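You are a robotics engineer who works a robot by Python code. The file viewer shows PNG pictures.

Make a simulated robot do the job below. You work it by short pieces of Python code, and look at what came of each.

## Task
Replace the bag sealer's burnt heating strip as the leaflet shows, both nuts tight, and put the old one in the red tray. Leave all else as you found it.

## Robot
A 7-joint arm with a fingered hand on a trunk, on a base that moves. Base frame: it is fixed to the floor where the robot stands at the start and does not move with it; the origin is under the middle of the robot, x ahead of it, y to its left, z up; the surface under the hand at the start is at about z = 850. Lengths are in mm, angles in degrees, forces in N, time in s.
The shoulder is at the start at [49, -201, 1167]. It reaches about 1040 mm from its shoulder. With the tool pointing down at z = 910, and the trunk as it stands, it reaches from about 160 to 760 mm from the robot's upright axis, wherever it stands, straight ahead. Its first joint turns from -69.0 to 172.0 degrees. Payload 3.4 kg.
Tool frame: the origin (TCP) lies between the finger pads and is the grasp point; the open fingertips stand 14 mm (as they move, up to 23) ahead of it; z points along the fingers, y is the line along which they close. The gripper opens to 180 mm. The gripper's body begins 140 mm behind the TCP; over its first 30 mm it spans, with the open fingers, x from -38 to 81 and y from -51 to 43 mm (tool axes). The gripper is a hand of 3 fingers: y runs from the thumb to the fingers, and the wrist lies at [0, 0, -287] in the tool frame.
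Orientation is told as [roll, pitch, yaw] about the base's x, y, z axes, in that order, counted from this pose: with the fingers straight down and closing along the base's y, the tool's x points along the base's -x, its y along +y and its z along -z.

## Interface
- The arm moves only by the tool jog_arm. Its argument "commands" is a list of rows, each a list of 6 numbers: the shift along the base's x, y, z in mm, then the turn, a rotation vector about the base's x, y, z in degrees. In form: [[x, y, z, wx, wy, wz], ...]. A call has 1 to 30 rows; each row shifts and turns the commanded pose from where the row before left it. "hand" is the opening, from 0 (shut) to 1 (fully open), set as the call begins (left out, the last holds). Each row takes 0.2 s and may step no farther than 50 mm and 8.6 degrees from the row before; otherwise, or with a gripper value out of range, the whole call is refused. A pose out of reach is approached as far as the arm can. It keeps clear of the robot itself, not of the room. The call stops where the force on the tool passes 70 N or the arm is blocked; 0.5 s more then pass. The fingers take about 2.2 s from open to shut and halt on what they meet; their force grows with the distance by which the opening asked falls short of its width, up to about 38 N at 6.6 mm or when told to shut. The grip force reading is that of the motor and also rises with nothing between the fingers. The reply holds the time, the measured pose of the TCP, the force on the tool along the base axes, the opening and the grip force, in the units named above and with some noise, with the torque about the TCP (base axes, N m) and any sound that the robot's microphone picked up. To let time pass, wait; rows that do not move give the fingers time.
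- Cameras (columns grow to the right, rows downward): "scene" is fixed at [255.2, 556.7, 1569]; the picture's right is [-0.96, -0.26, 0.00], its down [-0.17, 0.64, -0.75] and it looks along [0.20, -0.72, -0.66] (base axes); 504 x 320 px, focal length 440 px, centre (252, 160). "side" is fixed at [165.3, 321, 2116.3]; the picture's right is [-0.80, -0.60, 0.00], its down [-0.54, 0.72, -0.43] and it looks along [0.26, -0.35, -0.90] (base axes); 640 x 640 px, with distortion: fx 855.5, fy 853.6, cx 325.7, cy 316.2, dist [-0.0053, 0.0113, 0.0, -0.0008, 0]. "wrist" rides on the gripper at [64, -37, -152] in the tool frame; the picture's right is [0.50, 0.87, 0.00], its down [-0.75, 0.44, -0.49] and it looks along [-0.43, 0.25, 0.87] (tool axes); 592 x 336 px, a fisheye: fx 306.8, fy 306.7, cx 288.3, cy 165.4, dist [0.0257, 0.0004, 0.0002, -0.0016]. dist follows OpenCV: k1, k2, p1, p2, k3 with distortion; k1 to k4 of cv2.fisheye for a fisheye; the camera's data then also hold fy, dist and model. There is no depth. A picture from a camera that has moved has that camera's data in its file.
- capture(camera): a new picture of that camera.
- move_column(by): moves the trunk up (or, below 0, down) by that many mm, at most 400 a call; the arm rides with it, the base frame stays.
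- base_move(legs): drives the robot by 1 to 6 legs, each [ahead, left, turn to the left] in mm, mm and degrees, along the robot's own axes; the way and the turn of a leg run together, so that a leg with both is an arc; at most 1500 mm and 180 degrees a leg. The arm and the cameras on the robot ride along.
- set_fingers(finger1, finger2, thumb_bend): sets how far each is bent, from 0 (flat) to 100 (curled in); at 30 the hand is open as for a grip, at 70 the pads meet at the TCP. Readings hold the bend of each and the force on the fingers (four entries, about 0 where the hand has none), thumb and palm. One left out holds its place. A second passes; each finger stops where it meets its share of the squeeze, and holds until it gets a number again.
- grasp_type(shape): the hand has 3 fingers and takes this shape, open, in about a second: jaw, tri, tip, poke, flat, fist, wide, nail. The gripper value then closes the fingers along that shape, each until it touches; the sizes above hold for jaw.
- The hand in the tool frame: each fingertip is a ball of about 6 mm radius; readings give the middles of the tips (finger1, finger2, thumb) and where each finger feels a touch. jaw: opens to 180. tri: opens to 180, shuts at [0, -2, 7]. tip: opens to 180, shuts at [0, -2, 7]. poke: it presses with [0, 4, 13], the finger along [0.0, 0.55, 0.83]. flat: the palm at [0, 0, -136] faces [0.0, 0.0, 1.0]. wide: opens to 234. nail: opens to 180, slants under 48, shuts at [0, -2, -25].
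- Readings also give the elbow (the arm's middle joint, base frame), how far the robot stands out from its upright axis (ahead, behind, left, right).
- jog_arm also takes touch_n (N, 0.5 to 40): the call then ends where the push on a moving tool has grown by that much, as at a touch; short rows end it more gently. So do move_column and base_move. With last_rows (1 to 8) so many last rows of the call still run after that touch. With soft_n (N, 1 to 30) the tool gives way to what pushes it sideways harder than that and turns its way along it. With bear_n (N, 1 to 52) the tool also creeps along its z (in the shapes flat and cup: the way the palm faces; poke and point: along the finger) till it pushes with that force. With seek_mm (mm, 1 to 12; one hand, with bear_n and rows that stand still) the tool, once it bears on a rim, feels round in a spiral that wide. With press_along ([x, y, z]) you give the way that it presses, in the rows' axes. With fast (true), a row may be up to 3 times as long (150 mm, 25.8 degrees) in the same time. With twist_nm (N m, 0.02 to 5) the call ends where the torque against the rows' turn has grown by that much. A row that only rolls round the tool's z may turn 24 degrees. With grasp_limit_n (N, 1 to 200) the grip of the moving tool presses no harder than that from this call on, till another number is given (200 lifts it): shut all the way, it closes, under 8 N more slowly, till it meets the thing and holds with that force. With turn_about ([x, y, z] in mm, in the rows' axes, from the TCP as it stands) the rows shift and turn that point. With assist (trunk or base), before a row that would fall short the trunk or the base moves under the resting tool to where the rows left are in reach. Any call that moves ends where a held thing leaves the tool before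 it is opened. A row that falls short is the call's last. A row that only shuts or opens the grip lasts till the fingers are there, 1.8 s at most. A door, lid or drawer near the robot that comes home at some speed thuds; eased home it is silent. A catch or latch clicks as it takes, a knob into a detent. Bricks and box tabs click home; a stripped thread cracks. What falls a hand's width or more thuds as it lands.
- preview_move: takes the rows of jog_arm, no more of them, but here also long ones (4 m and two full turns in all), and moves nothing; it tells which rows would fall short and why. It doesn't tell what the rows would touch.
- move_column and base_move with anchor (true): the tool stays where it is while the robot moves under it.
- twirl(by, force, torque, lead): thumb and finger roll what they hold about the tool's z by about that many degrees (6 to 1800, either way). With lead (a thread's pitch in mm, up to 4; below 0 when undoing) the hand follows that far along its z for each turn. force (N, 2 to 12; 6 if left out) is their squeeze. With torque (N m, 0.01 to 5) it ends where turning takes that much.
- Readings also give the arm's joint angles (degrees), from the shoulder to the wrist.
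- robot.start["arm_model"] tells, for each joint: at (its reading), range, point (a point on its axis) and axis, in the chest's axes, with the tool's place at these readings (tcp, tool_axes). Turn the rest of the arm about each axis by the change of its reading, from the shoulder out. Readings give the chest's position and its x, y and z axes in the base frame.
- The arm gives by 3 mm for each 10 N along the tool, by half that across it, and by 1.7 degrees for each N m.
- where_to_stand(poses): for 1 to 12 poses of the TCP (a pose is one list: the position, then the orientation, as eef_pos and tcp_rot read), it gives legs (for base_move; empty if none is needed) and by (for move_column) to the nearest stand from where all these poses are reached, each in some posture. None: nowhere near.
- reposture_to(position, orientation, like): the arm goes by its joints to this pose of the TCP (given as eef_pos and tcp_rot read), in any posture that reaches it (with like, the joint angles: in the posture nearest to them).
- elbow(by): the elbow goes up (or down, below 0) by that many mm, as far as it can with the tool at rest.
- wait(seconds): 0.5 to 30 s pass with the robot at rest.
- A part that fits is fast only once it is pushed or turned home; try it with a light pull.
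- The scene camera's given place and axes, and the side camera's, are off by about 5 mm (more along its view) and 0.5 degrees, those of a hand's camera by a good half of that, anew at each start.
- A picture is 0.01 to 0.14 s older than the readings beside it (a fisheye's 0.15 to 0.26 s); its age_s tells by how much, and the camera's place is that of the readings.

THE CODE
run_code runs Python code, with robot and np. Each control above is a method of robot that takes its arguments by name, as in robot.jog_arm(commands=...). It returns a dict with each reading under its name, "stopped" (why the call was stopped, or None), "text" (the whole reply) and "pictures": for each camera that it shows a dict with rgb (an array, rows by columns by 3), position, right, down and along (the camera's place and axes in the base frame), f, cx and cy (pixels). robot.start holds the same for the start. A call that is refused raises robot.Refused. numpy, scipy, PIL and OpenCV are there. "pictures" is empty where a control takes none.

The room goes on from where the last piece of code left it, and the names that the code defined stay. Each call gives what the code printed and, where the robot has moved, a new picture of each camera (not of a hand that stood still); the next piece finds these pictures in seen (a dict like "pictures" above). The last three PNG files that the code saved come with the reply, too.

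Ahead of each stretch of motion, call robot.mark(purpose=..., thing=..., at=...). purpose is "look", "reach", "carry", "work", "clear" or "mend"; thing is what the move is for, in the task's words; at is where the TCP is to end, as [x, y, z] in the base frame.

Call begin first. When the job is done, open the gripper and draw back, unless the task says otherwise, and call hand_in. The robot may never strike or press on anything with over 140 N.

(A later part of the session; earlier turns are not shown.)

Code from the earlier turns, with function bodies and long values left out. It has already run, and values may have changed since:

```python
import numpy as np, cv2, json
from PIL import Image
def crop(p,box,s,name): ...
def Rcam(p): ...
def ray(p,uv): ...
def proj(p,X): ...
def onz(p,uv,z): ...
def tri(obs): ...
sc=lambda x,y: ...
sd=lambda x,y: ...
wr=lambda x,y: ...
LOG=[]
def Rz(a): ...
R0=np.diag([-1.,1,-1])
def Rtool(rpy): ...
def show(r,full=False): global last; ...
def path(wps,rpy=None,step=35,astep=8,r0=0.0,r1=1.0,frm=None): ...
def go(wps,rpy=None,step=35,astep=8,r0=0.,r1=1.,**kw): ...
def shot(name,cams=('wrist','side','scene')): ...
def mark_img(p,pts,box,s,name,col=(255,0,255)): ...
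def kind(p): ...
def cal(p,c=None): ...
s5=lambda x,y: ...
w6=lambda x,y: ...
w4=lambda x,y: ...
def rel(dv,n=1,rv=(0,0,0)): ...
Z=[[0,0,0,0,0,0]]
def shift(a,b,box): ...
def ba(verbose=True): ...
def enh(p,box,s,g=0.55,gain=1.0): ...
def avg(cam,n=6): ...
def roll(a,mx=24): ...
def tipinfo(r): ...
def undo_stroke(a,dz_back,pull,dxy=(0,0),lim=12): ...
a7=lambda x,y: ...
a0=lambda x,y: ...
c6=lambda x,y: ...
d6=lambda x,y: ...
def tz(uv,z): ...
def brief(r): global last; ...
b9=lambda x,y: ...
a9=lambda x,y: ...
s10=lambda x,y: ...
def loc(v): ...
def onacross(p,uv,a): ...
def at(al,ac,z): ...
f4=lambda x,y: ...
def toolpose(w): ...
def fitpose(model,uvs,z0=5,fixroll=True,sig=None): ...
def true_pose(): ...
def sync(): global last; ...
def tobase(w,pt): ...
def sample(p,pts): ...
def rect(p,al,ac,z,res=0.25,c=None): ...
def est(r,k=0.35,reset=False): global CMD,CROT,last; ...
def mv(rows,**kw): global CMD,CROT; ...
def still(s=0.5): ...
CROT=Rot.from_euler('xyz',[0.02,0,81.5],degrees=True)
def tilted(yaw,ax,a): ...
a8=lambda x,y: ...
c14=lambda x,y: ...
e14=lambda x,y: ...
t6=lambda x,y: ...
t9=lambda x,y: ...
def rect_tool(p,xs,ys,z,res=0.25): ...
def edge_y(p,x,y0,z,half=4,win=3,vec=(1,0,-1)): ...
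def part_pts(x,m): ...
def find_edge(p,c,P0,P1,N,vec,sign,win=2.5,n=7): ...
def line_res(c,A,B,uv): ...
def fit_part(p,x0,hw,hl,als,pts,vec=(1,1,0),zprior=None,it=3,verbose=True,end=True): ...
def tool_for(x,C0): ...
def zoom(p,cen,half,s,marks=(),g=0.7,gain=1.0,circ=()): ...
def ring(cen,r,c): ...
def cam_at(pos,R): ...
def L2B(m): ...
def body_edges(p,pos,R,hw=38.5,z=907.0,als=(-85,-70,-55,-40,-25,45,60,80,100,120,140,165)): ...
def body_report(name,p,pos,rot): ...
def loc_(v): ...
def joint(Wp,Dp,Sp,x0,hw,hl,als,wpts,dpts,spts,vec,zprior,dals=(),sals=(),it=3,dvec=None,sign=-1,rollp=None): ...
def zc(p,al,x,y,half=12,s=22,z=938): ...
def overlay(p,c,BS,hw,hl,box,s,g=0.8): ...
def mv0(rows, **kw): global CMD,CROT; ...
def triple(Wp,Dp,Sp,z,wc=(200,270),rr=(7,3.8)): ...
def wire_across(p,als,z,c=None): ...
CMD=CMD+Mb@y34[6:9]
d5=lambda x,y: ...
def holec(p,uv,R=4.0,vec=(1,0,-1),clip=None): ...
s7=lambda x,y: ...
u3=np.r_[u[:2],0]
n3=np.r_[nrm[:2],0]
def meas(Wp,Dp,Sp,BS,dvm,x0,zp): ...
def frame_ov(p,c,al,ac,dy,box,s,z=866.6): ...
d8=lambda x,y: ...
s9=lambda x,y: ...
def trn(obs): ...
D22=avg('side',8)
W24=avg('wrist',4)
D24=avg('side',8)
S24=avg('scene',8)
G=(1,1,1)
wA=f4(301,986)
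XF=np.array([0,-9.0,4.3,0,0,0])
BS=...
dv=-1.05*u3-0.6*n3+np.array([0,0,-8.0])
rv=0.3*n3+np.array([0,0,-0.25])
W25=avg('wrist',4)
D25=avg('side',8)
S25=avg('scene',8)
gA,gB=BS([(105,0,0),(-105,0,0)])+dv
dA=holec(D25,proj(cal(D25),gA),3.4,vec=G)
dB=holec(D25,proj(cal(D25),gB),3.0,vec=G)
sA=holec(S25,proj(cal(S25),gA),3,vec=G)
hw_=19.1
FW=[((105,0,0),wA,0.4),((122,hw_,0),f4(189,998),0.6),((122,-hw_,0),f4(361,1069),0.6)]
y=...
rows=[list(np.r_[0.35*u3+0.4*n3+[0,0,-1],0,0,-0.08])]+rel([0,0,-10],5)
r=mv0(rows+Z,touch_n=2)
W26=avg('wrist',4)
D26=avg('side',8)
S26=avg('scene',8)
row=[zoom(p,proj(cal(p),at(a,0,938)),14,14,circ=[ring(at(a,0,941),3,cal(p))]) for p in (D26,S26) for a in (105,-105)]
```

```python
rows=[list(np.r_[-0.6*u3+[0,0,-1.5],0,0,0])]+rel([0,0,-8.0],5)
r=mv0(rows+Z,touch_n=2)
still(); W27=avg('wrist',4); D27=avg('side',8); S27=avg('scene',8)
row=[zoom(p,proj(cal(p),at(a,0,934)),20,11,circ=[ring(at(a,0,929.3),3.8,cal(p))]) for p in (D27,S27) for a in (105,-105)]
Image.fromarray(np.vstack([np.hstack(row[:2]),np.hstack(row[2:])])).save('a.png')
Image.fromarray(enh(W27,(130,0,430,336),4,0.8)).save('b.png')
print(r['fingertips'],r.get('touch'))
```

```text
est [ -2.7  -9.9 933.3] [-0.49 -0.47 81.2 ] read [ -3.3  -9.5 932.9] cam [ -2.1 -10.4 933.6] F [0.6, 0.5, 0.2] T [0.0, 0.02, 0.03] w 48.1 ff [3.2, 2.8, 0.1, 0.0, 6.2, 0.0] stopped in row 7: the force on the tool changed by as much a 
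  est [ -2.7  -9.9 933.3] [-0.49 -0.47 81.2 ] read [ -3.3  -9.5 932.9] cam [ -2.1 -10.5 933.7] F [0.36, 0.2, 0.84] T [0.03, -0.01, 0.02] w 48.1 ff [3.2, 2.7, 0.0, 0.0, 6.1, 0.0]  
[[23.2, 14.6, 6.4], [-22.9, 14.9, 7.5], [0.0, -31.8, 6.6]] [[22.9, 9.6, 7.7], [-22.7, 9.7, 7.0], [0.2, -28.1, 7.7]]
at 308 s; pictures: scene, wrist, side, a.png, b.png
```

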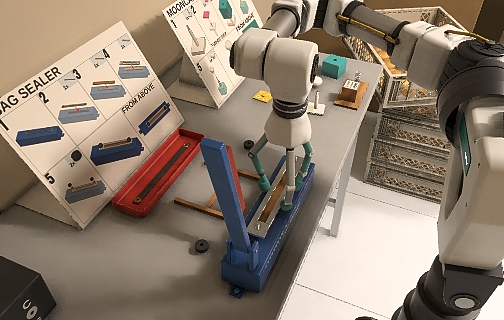

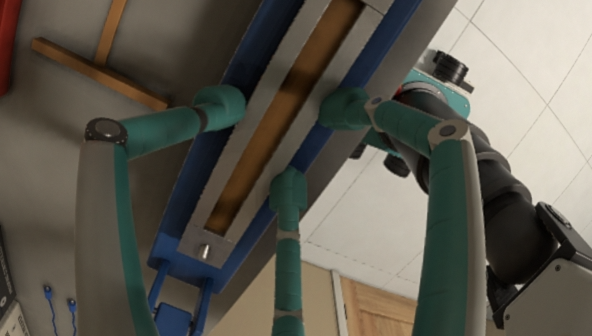

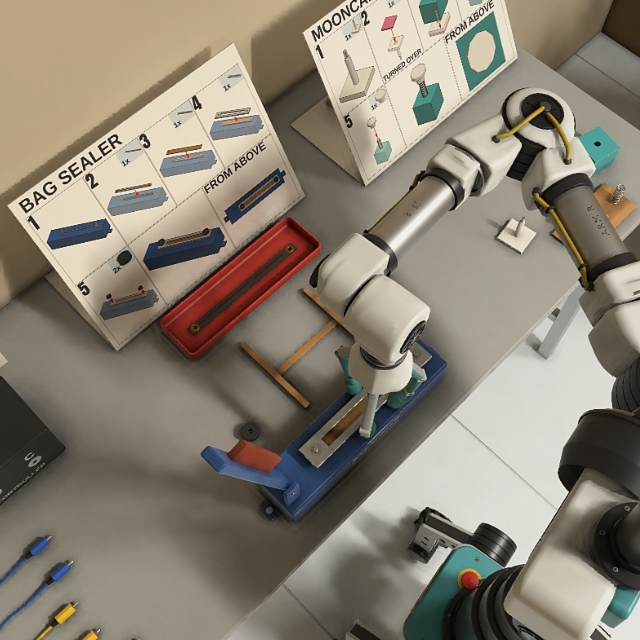

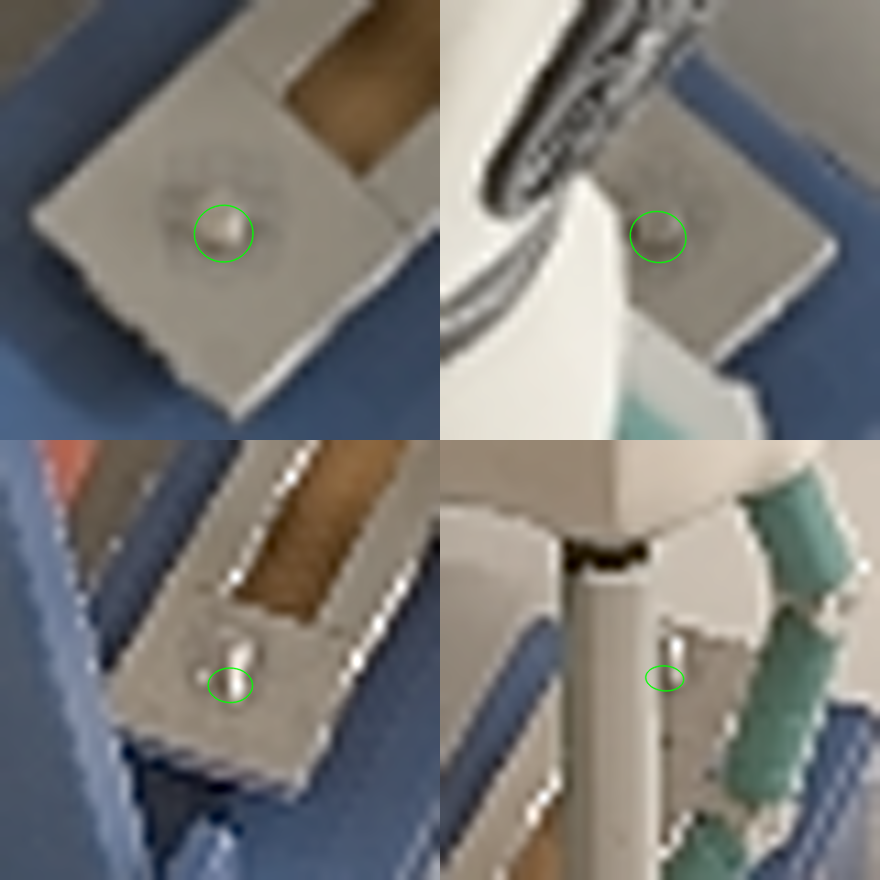

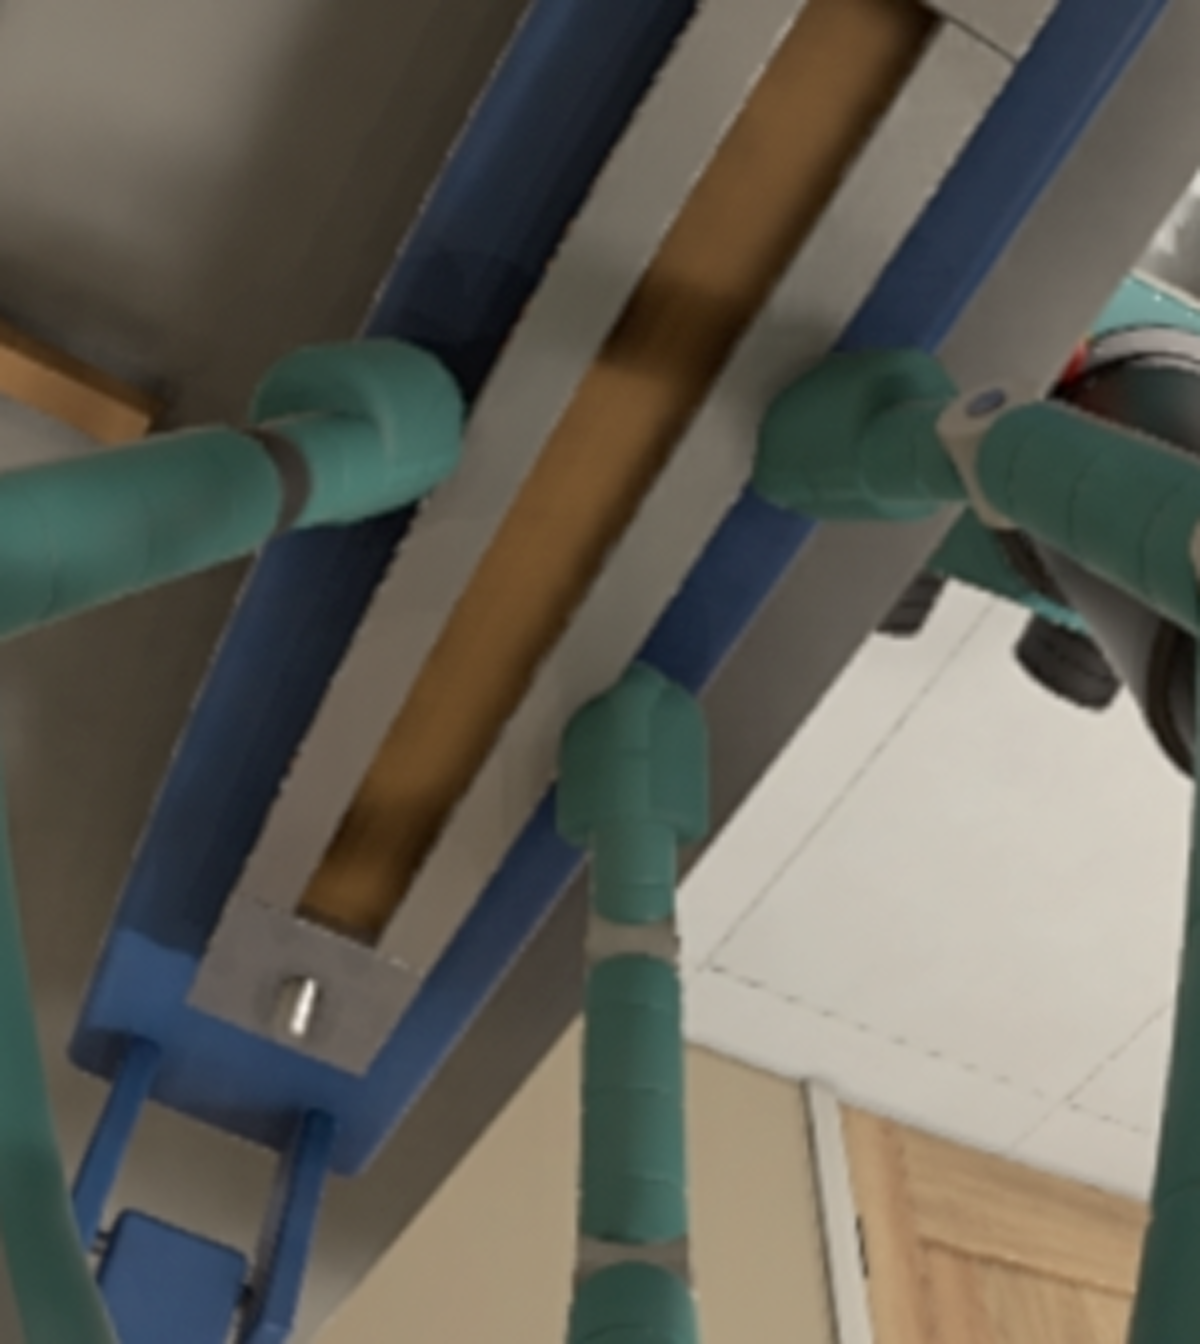

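```python
for i,l in enumerate(LOG[:56]):
    print(i,l['time_s'],np.round(loc_(l['eef_pos']),1),np.round(l['tcp_rot'],0),'w',l['width'],'ff',[l['finger forces'][k] for k in (0,1,4)],'F',l.get('mean force',l['force']),'T',l['ft_torque'],(l['stopped'] or '')[:50])
row=[zoom(D27,proj(cal(D27),q),16,14,circ=[ring(q,12.5,cal(D27)),ring(q,2,cal(D27))]) for q in (np.array([491.5,-271.5,865.5]),np.array([497,61.3,865.5]))]
Image.fromarray(np.hstack(row)).save('a.png')
```

```text
0 0.9 [ 103.4   32.9 1080.1] [0. 0. 0.] w 179.8 ff [0.1, 0.0, 0.1] F [0.5, 0.0, -0.1] T [0.0, 0.01, 0.01] 
1 5.3 [-105.9   -0.6  991.9] [ 0. -0. 82.] w 49.9 ff [0.0, 0.0, 0.0] F [-0.8, 0.7, 0.8] T [-0.01, 0.03, -0.04] 
2 7.6 [-106.7    0.8  948.4] [ 0. -0. 82.] w 38.1 ff [0.1, 0.0, 0.1] F [0.2, 0.6, 0.8] T [0.04, 0.02, 0.0] 
3 8.1 [-106.6    0.8  948.2] [ 0. -0. 82.] w 38.1 ff [0.0, 0.0, 0.0] F [-0.29, 0.18, -0.19] T [-0.04, -0.01, -0.01] 
4 32.9 [-106.     0.2  947.9] [ -0.   0. -98.] w 29.7 ff [0.0, 0.1, 0.1] F [-0.46, -0.16, 0.24] T [-0.03, -0.02, 0.01] 
5 36.0 [-104.6   -0.4  950.5] [ 0.  0. 15.] w 33.4 ff [0.0, 0.0, 0.0] F [0.9, 0.5, 0.0] T [0.0, 0.02, 0.0] 
6 37.0 [-104.7   -0.4  950. ] [ 0.  0. 15.] w 23.6 ff [7.7, 6.9, 8.3] F [-0.36, 0.09, 0.2] T [0.01, -0.01, 0.01] 
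7 40.5 [-104.2   -0.7  950.8] [  0.   0. -46.] w 23.6 ff [10.3, 9.6, 11.9] F [2.04, -1.35, -1.57] T [-0.04, 0.03, 0.0] 
8 44.8 [-105.2   -0.8  951. ] [ 0.  0. 15.] w 35.6 ff [0.0, 0.0, 0.0] F [-0.8, 0.2, -0.1] T [0.01, -0.01, 0.01] 
9 46.1 [-104.9   -0.4  950.9] [ 0.  0. 15.] w 24.6 ff [7.6, 7.9, 6.5] F [-0.27, -0.04, 0.07] T [0.01, -0.04, -0.03] 
10 49.7 [-103.8   -0.7  952.1] [  0.   1. -45.] w 25.3 ff [11.1, 11.3, 10.4] F [-3.21, 1.57, -1.97] T [-0.03, -0.03, -0.04] 
11 54.0 [-105.1   -0.4  949.9] [ 0.  0. 15.] w 34.4 ff [0.1, 0.0, 0.0] F [0.4, 0.1, 0.0] T [0.03, 0.0, 0.02] 
12 55.4 [-104.9   -0.2  949.5] [ 0.  0. 15.] w 23.5 ff [10.9, 10.1, 10.8] F [0.41, -0.08, 0.04] T [-0.01, -0.02, 0.01] 
13 58.9 [-106.5    0.4  951.1] [ -0.   0. -45.] w 23.9 ff [12.1, 11.3, 9.8] F [0.68, -1.31, -2.82] T [0.0, 0.01, -0.05] 
14 64.2 [-105.7   -0.1  953.5] [ 0.  0. 15.] w 32.2 ff [0.0, 0.0, 0.1] F [-0.1, -0.1, 0.5] T [-0.03, 0.02, -0.01] 
15 65.5 [-105.7   -1.   951.8] [ 0.  0. 15.] w 23.0 ff [8.5, 8.1, 8.6] F [-0.38, 0.01, 0.3] T [0.01, 0.02, -0.02] 
16 69.0 [-105.1    0.4  954.4] [  0.   1. -45.] w 23.0 ff [8.3, 7.9, 9.4] F [0.17, 0.3, 0.02] T [0.03, 0.01, 0.01] 
17 70.1 [-104.9   -1.4  968.8] [ -0.   1. -45.] w 23.0 ff [7.8, 7.8, 9.9] F [-0.3, -0.6, 0.2] T [0.03, -0.01, -0.03] 
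18 75.3 [-189.7  149.2  890.1] [  0.  -0. 166.] w 23.1 ff [8.1, 7.3, 10.6] F [0.7, 0.6, -1.2] T [0.02, -0.01, 0.02] 
19 75.8 [-189.5  149.1  890.1] [  0.  -0. 165.] w 23.1 ff [8.1, 7.3, 10.6] F [0.17, -0.09, -0.23] T [0.01, 0.0, 0.03] 
20 78.0 [-189.6  150.1  869.6] [  0.  -0. 165.] w 24.7 ff [9.2, 8.1, 12.3] F [-0.5, 0.7, 0.6] T [0.02, -0.01, 0.01] stopped in row 8: the force on the tool changed by
21 78.5 [-189.6  150.6  869.8] [  0.  -0. 165.] w 22.9 ff [7.1, 6.8, 10.0] F [0.22, -0.21, 0.73] T [0.01, 0.01, 0.03] 
22 79.7 [-190.6  150.1  868.3] [  0.  -0. 165.] w 37.4 ff [0.0, 0.0, 0.0] F [-0.36, 0.14, 0.5] T [0.01, -0.06, 0.0] 
23 85.8 [104.3  -0.3 976.6] [-0.  0. 10.] w 37.8 ff [0.0, 0.0, 0.0] F [-0.1, -0.3, -0.7] T [-0.01, 0.0, 0.02] 
24 86.3 [104.2  -0.5 976.4] [-0.  0. 10.] w 37.8 ff [0.0, 0.0, 0.0] F [-0.42, 0.07, -0.29] T [0.01, 0.01, 0.01] 
25 88.1 [105.7   1.1 945.8] [-0. -0. 10.] w 37.8 ff [0.0, 0.1, 0.0] F [-0.7, 0.2, -0.8] T [-0.01, -0.02, 0.0] 
26 89.3 [104.3  -0.6 945.9] [-0.  0. 10.] w 23.5 ff [17.5, 16.7, 19.9] F [0.21, -0.05, 0.05] T [0.02, 0.01, 0.0] 
27 91.2 [104.7  -1.1 946.3] [-0. -0. 52.] w 23.5 ff [19.3, 15.4, 21.1] F [-1.48, -2.31, 0.02] T [0.03, 0.04, 0.0] 
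28 93.2 [104.5   0.5 946.6] [   0.   -0. -173.] w 23.9 ff [18.2, 18.4, 20.2] F [-1.8, -4.3, 0.0] T [-0.03, 0.01, -0.06] 
29 96.5 [105.4   0.  948.3] [-0. -0. 12.] w 30.5 ff [0.0, 0.1, 0.0] F [-0.6, -0.6, -0.2] T [0.0, 0.0, 0.02] 
30 97.7 [104.6   0.5 947.6] [ 0. -0. 12.] w 23.7 ff [10.4, 10.8, 11.5] F [-0.18, 0.34, 0.08] T [0.03, 0.02, 0.0] 
31 100.0 [105.5   0.3 949.2] [  -0.   -1. -173.] w 23.9 ff [11.2, 10.8, 12.2] F [-0.1, -0.6, 0.6] T [0.04, -0.07, -0.04] 
32 103.3 [105.8  -0.2 949.7] [ 0. -0. 12.] w 31.2 ff [0.1, 0.0, 0.0] F [0.1, 0.1, 0.2] T [0.03, 0.0, -0.01] 
33 104.1 [104.4  -0.1 948.8] [ 0. -0. 12.] w 23.1 ff [6.8, 6.1, 7.7] F [-0.07, -0.75, 0.35] T [-0.01, 0.0, 0.0] 
34 106.4 [105.    1.4 948.7] [   0.   -1. -173.] w 22.3 ff [8.1, 9.3, 10.2] F [0.9, 1.3, 0.4] T [0.02, -0.01, -0.04] 
35 109.9 [105.4  -0.5 950.7] [ 0. -0. 12.] w 31.5 ff [0.0, 0.0, 0.0] F [-0.4, -0.4, 0.3] T [0.01, -0.03, -0.04] 
36 111.0 [105.   -0.7 950.2] [ 0. -0. 12.] w 23.0 ff [9.9, 10.4, 10.7] F [-0.31, -0.45, 0.26] T [0.04, 0.0, -0.03] 
37 113.3 [105.2  -0.1 948.3] [  -0.   -0. -173.] w 23.8 ff [11.5, 11.7, 11.3] F [3.2, -0.5, 0.1] T [0.0, -0.01, -0.01] 
38 116.6 [104.9  -1.4 949.9] [ 0. -1. 12.] w 32.4 ff [0.1, 0.1, 0.0] F [0.1, 0.0, 0.8] T [0.02, 0.03, 0.0] 
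39 117.6 [105.9   1.  950.3] [ 0. -1. 12.] w 23.2 ff [11.0, 11.6, 12.4] F [-0.64, -0.44, 0.29] T [0.03, 0.01, -0.06] 
40 119.9 [105.   1. 950.] [  -0.   -1. -173.] w 23.2 ff [9.1, 8.0, 7.4] F [-0.3, -1.0, 0.1] T [-0.03, -0.05, -0.03] 
41 123.2 [104.4   0.9 950.1] [-0. -0. 12.] w 32.3 ff [0.0, 0.1, 0.0] F [0.2, -0.9, -0.1] T [0.01, 0.01, 0.04] 
42 124.3 [104.3   1.4 950. ] [-0. -1. 12.] w 23.4 ff [6.7, 6.9, 7.7] F [0.12, -0.11, 0.19] T [0.01, 0.0, 0.03] 
43 126.6 [105.9  -1.  951.6] [  -0.   -0. -173.] w 24.1 ff [8.4, 8.5, 8.3] F [-3.1, 0.3, -0.1] T [-0.01, 0.02, -0.02] 
44 129.9 [105.8  -1.1 951.9] [-0. -0. 12.] w 33.4 ff [0.1, 0.0, 0.0] F [-0.9, 1.0, -0.7] T [-0.01, 0.01, 0.01] 
45 131.0 [105.8  -1.1 951.6] [-0. -0. 12.] w 26.4 ff [7.1, 6.9, 7.3] F [0.19, 0.27, 0.11] T [-0.01, -0.02, 0.0] 
46 133.3 [105.2   0.3 951.1] [  -0.   -0. -173.] w 26.0 ff [11.3, 10.1, 10.4] F [1.8, -2.1, -0.7] T [-0.04, -0.03, -0.04] 
47 136.4 [103.8   0.6 951.8] [ 0. -0. 12.] w 32.6 ff [0.0, 0.0, 0.0] F [-0.3, 0.2, 0.5] T [0.01, 0.01, -0.03] 
48 137.7 [103.7   0.8 951.4] [ 0. -0. 12.] w 23.4 ff [9.9, 10.4, 12.0] F [0.03, -0.18, 0.42] T [0.02, 0.01, 0.02] 
49 140.2 [104.2   0.9 952.1] [   0.   -0. -173.] w 23.8 ff [10.0, 11.1, 11.6] F [-0.75, -0.96, -2.42] T [-0.04, -0.01, -0.05] 
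50 143.5 [104.3   0.3 952.2] [ 0. -0. 12.] w 32.9 ff [0.0, 0.0, 0.1] F [0.0, 0.6, 0.0] T [-0.01, -0.03, -0.01] 
51 144.5 [104.7  -0.7 952.3] [ 0. -0. 12.] w 24.9 ff [7.3, 6.8, 7.2] F [-0.26, 0.02, 0.14] T [0.03, -0.02, 0.0] 
52 147.0 [105.3  -0.3 954.6] [  -0.   -0. -173.] w 25.5 ff [6.8, 7.6, 8.5] F [-0.04, -0.01, -0.17] T [0.0, -0.02, 0.01] 
53 149.5 [105.8   0.3 972.5] [ -0.  -0. 123.] w 24.5 ff [7.0, 7.1, 8.9] F [-0.3, 0.1, -0.3] T [0.0, 0.0, 0.01] 
54 152.5 [141.5 105.9 883.5] [ 0.  0. 81.] w 24.3 ff [7.0, 6.7, 9.4] F [0.0, -0.4, -0.5] T [0.0, 0.02, 0.0] 
55 154.6 [140.6 104.7 869.8] [ 0.  0. 81.] w 24.5 ff [8.5, 8.1, 11.7] F [0.3, 0.6, 0.4] T [0.0, -0.02, -0.01] stopped in row 8: the force on the tool changed by
at 308 s; pictures: a.png
```

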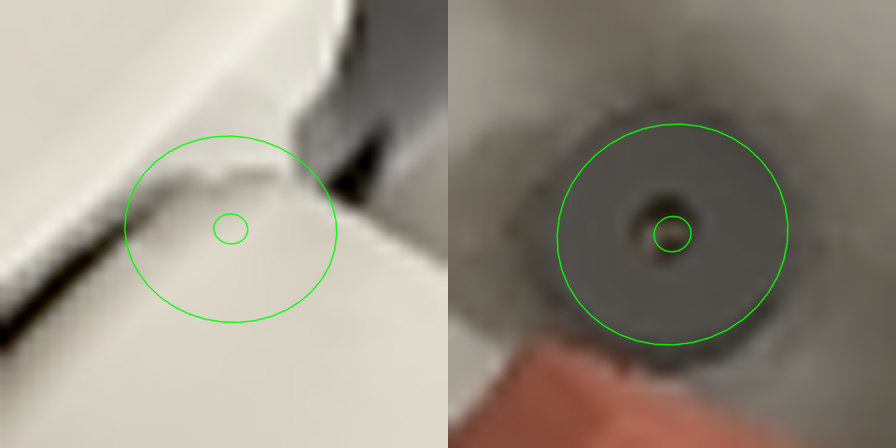

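```python
def nutloc(p,q):
    uv=holec(p,proj(cal(p),q),3.2,vec=G); return onz(cal(p),uv,865.0),uv
NB,uvB=nutloc(D22,np.array([491.5,-271.5,865.5])); NA,uvA=nutloc(D22,np.array([497,61.3,865.5])); print(NB,NA,loc_(NB),loc_(NA))
row=[zoom(D22,uv,16,14,circ=[ring(q,12.5,cal(D22)),ring(q,2,cal(D22))]) for q,uv in ((NB,uvB),(NA,uvA))]
Image.fromarray(np.hstack(row)).save('b.png')
robot.mark(purpose='clear',thing='metal frame',at=[float(v) for v in at(-2,-10,958).round(1)])
r=mv0(Z*3,hand=0.35)
r=mv(rel([0,0,22],2))
nb=np.array([491.3,-271.6,869.8])
robot.mark(purpose='reach',thing='nut',at=[float(v) for v in nb])
rows=path([at(-60,70,962),np.r_[nb[:2],945],np.r_[nb[:2],897]],rpy=[0,0,200],step=35,r1=0.9)
print(len(rows))
r=mv(rows+Z,hand=0.22)
W=still(); W28=avg('wrist',4); D28=avg('side',8)
cw=cam_at(CMD,CROT.as_matrix()@R0)
im=enh(W28,(180,60,400,240),6,0.7).copy()
for rr in (12.5,2.5): cv2.polylines(im,[np.round((ring(np.r_[nb[:2],865.5],rr,cw)-(180,60))*6*16).astype(np.int32)],True,(0,255,0),1,cv2.LINE_AA,4)
Image.fromarray(im).save('a.png')
Image.fromarray(enh(D28,(290,300,470,480),6,0.8)).save('c.png')
```

```text
[ 491.6  -272.53  865.  ] [498.19  60.68 865.  ] [-190.37  150.25  865.  ] [140.08 106.95 865.  ]
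  est [ -2.7  -9.9 933.3] [-0.49 -0.47 81.2 ] read [ -3.4  -9.5 932.7] cam [ -2.2 -10.3 933.5] F [-0.13, -0.06, 0.31] T [0.02, 0.02, -0.04] w 62.2 ff [0.0, 0.0, 0.0, 0.1, 0.0, 0.1]  
  est [ -2.6  -9.9 955.1] [-0.47 -0.47 81.18] read [ -3.3  -9.4 955.6] cam [ -1.5 -10.4 954. ] F [-0.1, -0.1, 0.2] T [0.01, -0.01, 0.01] w 62.2 ff [0.0, 0.1, 0.0, 0.0, 0.0, 0.1]  
20
  est [-189.9  150.   896.7] [  -0.07    0.02 -160.03] read [-190.2  150.9  896.5] cam [-190.8  149.9  895.9] F [-0.3, -0.7, 0.4] T [-0.01, 0.02, -0.01] w 38.5 ff [0.1, 0.1, 0.0, 0.0, 0.1, 0.0]  
  est [-189.9  150.   896.7] [  -0.07    0.02 -160.03] read [-190.1  150.8  896.4] cam [-190.7  149.8  895.7] F [0.07, -0.43, 0.04] T [0.05, -0.02, -0.02] w 38.5 ff [0.1, 0.1, 0.1, 0.2, 0.0, 0.0]
at 315 s; pictures: scene, wrist, side, b.png, a.png, c.png
```

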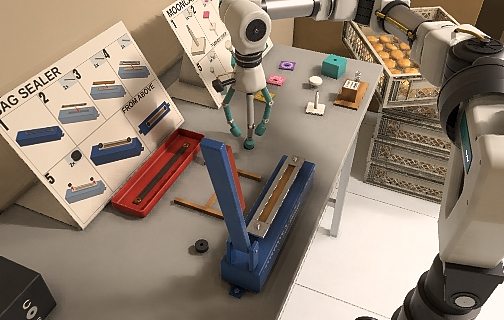

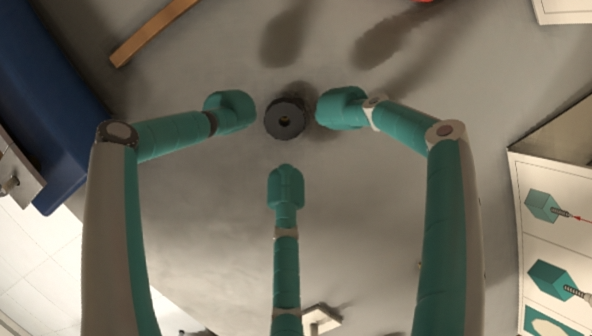

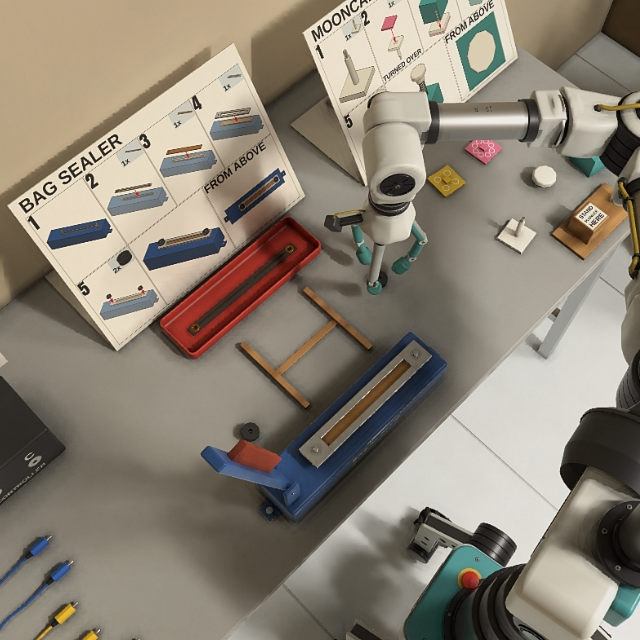

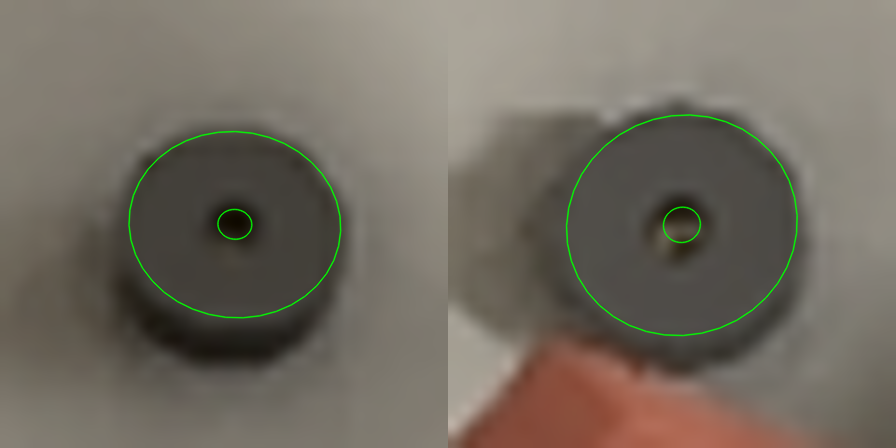

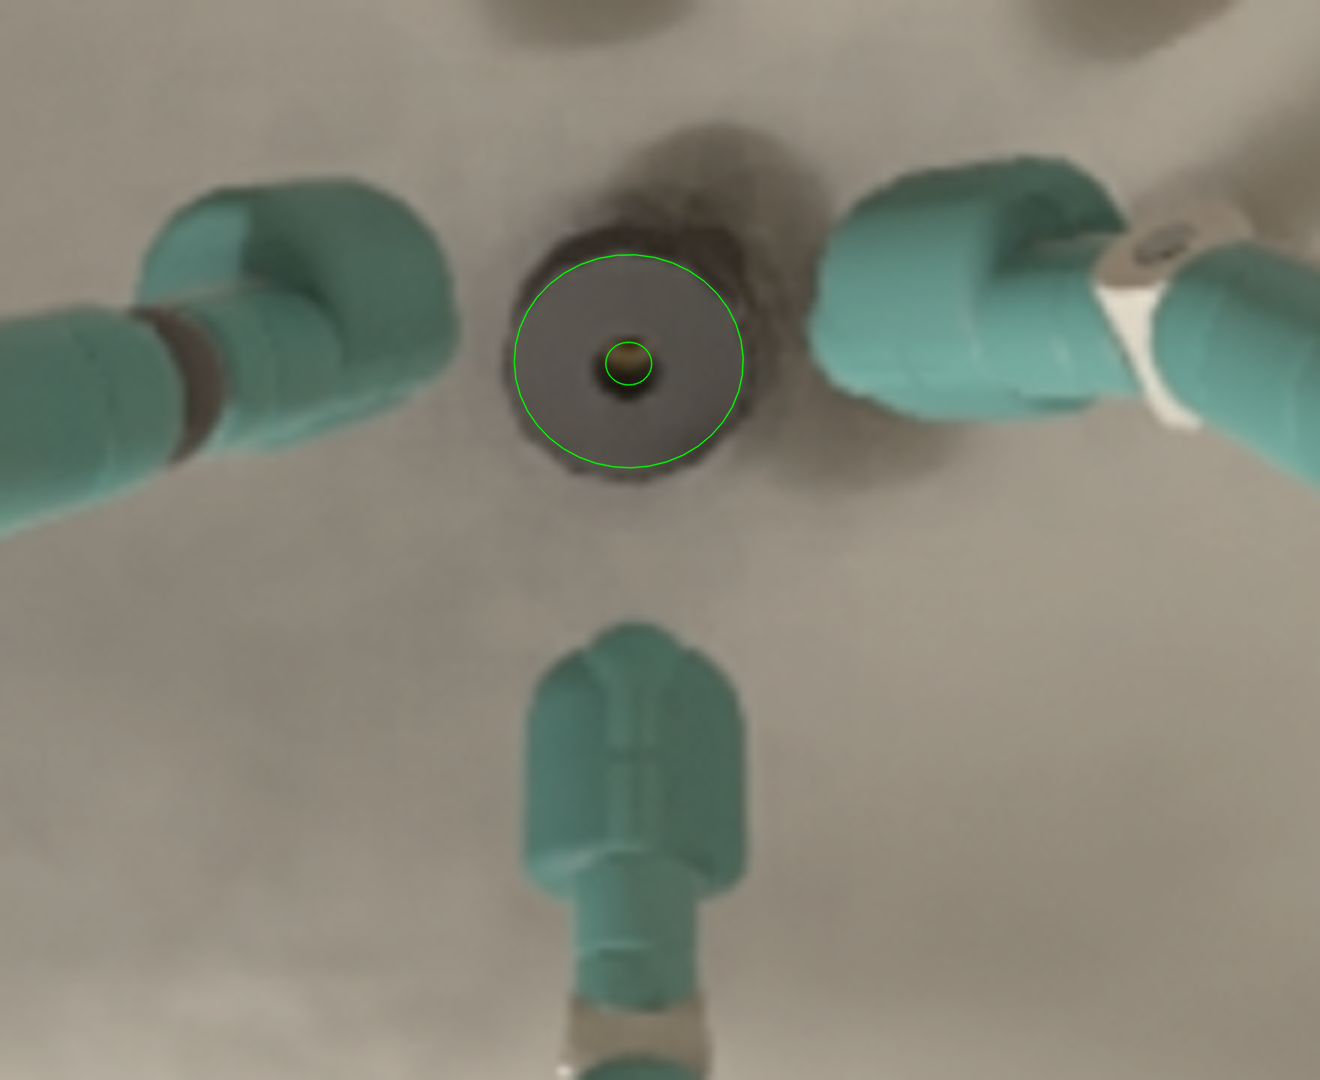

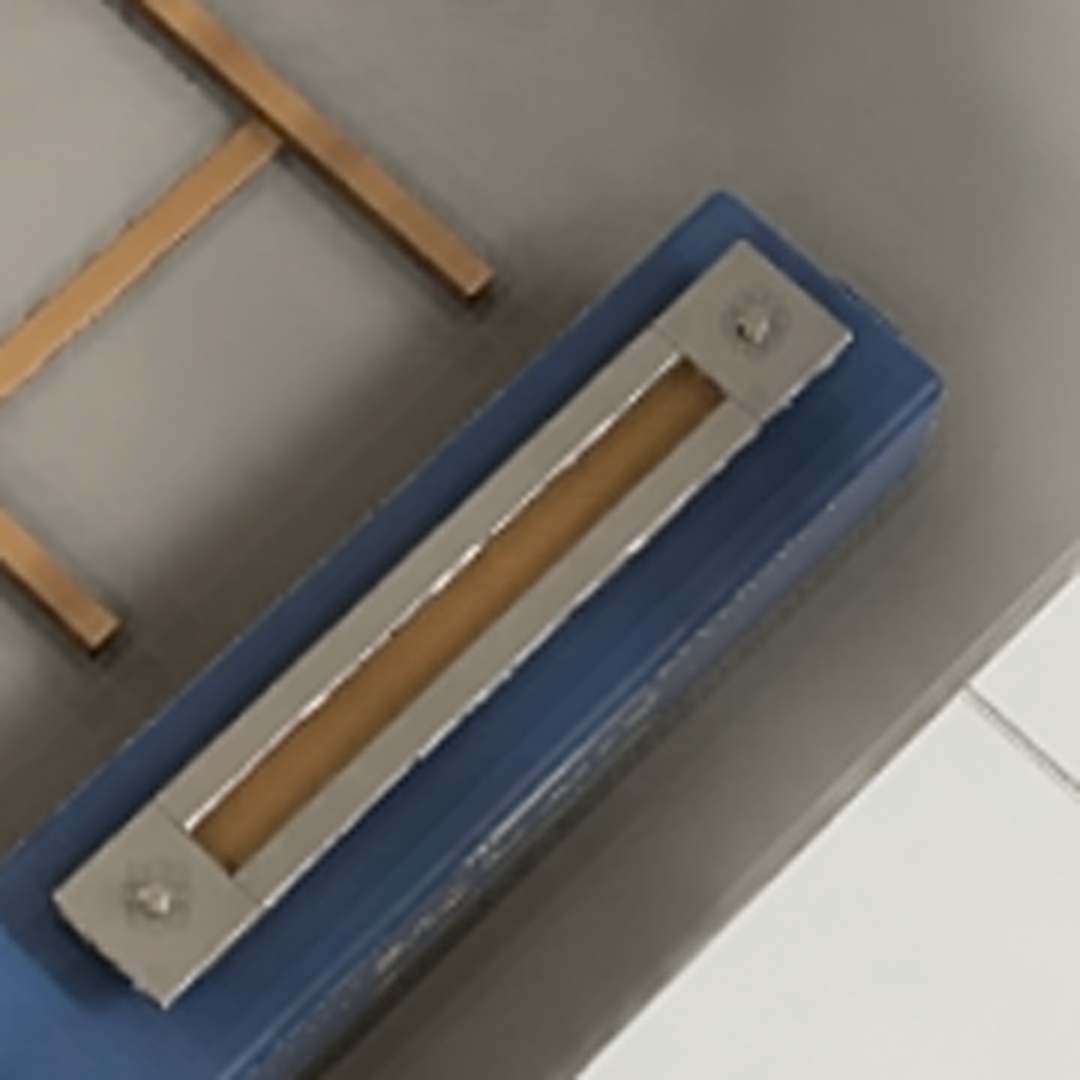

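```python
r=mv0(rel(nb-CMD,2)+Z)
r=mv0(Z*6,hand=0,grasp_limit_n=12); tipinfo(r); print(r.get('touch'))
W29=avg('wrist',4)
Image.fromarray(enh(W29,(180,60,400,240),6,0.7)).save('a.png')
```

```text
est [-189.5  149.8  869.8] [  -0.07    0.02 -160.03] read [-188.8  151.9  869.9] cam [-190.7  148.8  869.8] F [-0.3, 0.1, 0.6] T [-0.01, 0.0, -0.02] w 38.5 ff [0.0, 0.0, 0.1, 0.0, 0.0, 0.1]  
  est [-189.5  149.8  869.8] [  -0.07    0.02 -160.03] read [-188.7  151.8  869.6] cam [-190.6  148.6  869.5] F [-0.02, 0.13, 0.05] T [-0.03, 0.04, -0.03] w 21.9 ff [11.5, 9.4, 0.0, 0.1, 10.5, 0.1]  
    j7 -67.8 tips centre [1.2 3.9] r 17.3 z [6.3 7.1 7.1] base [ 495.8 -274.4  862.8]
[[14.7, 8.2, 6.6], [-11.2, 8.1, 7.2], [0.5, -10.3, 7.0]]
at 318 s; pictures: scene, wrist, side, a.png
```

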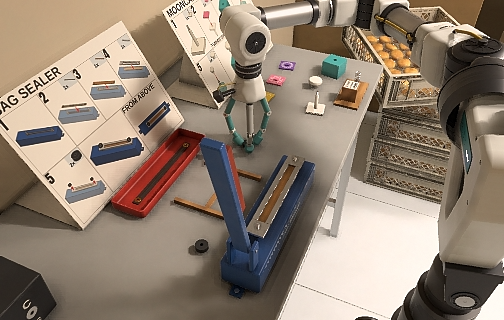

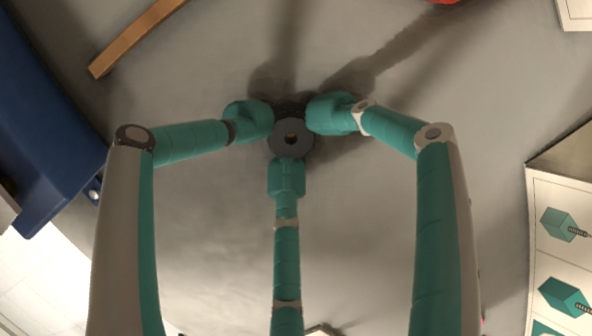

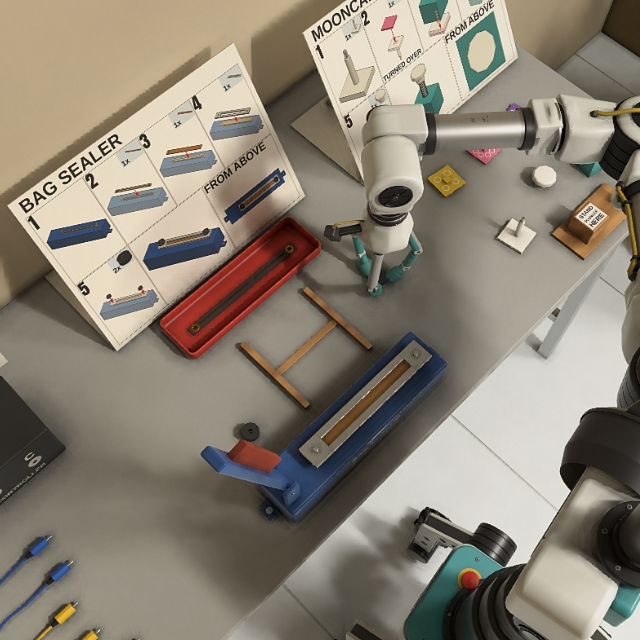

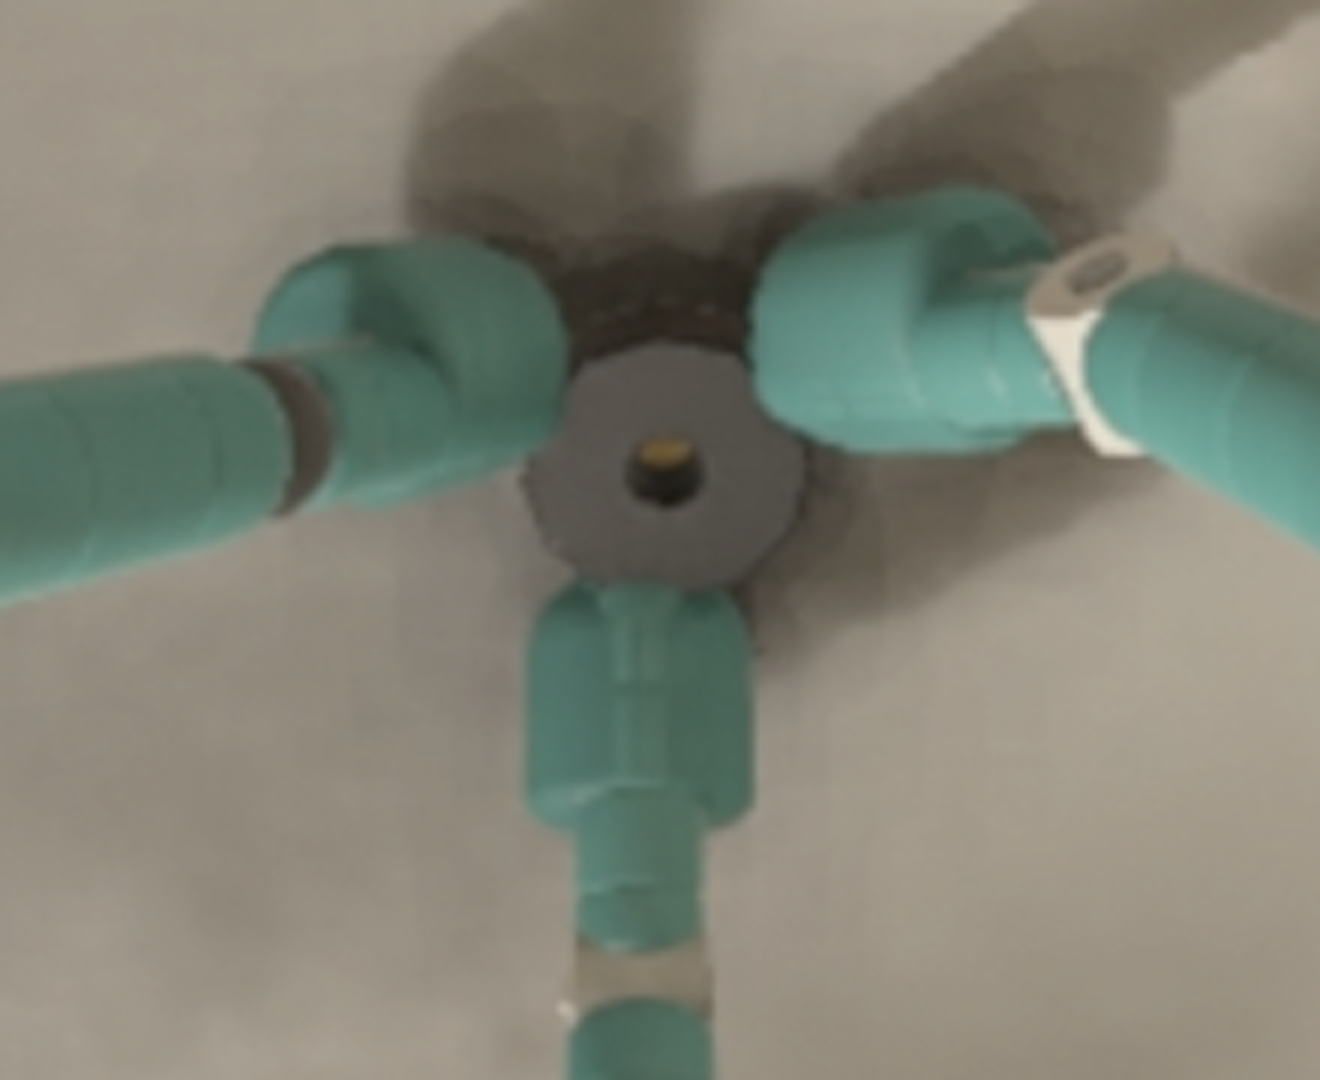

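```python
print(tz((286,137),3.3),tz(w6(666,471),3.3))
def fit_nut(W,uv0,R=13.4,show=None):
    # centre of the bore in the top face, from the dark/brass blob
    im=W['rgb'].astype(float); uv=np.array(uv0,float)
    for _ in range(4):
        yy,xx=np.mgrid[int(uv[1])-13:int(uv[1])+14,int(uv[0])-13:int(uv[0])+14]; d=np.hypot(xx+.5-uv[0],(yy+.5-uv[1])*1.08); v=im[yy,xx]
        bg=np.median(v[(d>9)&(d<12)],axis=0); e=np.abs(v[...,2]-bg[2])/bg[2]+0.5*np.abs((v[...,0]-v[...,2])-(bg[0]-bg[2]))/bg[2]
        w=np.clip(e/0.35,0,1)*(d<=8.8); w[w<0.3]=0
        uv=np.array([(w*(xx+.5)).sum(),(w*(yy+.5)).sum()])/w.sum()
    return uv
uv=fit_nut(W29,w6(666,471)); off=tz(uv,3.3); print(uv,off)
yaw1=315; R1=Rtool([0,0,yaw1]); SB=at(-105,0,0)
P=SB-R1@np.r_[off[:2],0]; P[2]=966
robot.mark(purpose='carry',thing='nut',at=[float(P[0].round(1)),float(P[1].round(1)),952.0])
rows=path([np.r_[nb[:2],915],at(-125,45,978),P+[0,0,8],P],rpy=[0,0,yaw1],step=25,r0=0.08,r1=0.9)
print(len(rows))
r=mv(rows+Z); tipinfo(r)
still(); W30=avg('wrist',4); D30=avg('side',8); S30=avg('scene',8)
uv=fit_nut(W30,uv); off=tz(uv,3.3); print(uv,off,'nut at',loc_(CMD+CROT.as_matrix()@R0@off))
Image.fromarray(enh(W30,(130,0,430,336),4,0.7)).save('a.png')
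Image.fromarray(enh(S30,(260,115,330,190),12,0.8)).save('b.png')
Image.fromarray(enh(D30,(375,305,465,395),10,0.8)).save('c.png')
```

```text
[1.02 0.02 3.3 ] [1.62 2.97 3.3 ]
[291.03 138.58] [1.58 3.01 3.3 ]
22
  est [-108.5   -0.4  966. ] [  0.05   0.05 -45.04] read [-108.4   -1.1  966.6] cam [-109.     0.8  965.4] F [0.9, -0.2, 0.6] T [0.01, 0.02, 0.05] w 22.4 ff [12.8, 11.0, 0.0, 0.0, 9.7, 0.0]  
    j7 -151.5 tips centre [1.  2.3] r 16.3 z [6.6 7.5 6.3] base [ 355.1 -166.5  959.8]
  est [-108.5   -0.4  966. ] [  0.05   0.05 -45.04] read [-108.6   -1.2  966.5] cam [-109.2    0.7  965.2] F [-0.36, 0.02, -0.39] T [0.0, -0.01, -0.01] w 22.4 ff [12.7, 11.0, 0.0, 0.0, 9.7, 0.1]  
[291.48 138.32] [1.85 3.15 3.3 ] nut at [-104.85    0.    962.7 ]
at 323 s; pictures: scene, wrist, side, a.png, b.png, c.png
```

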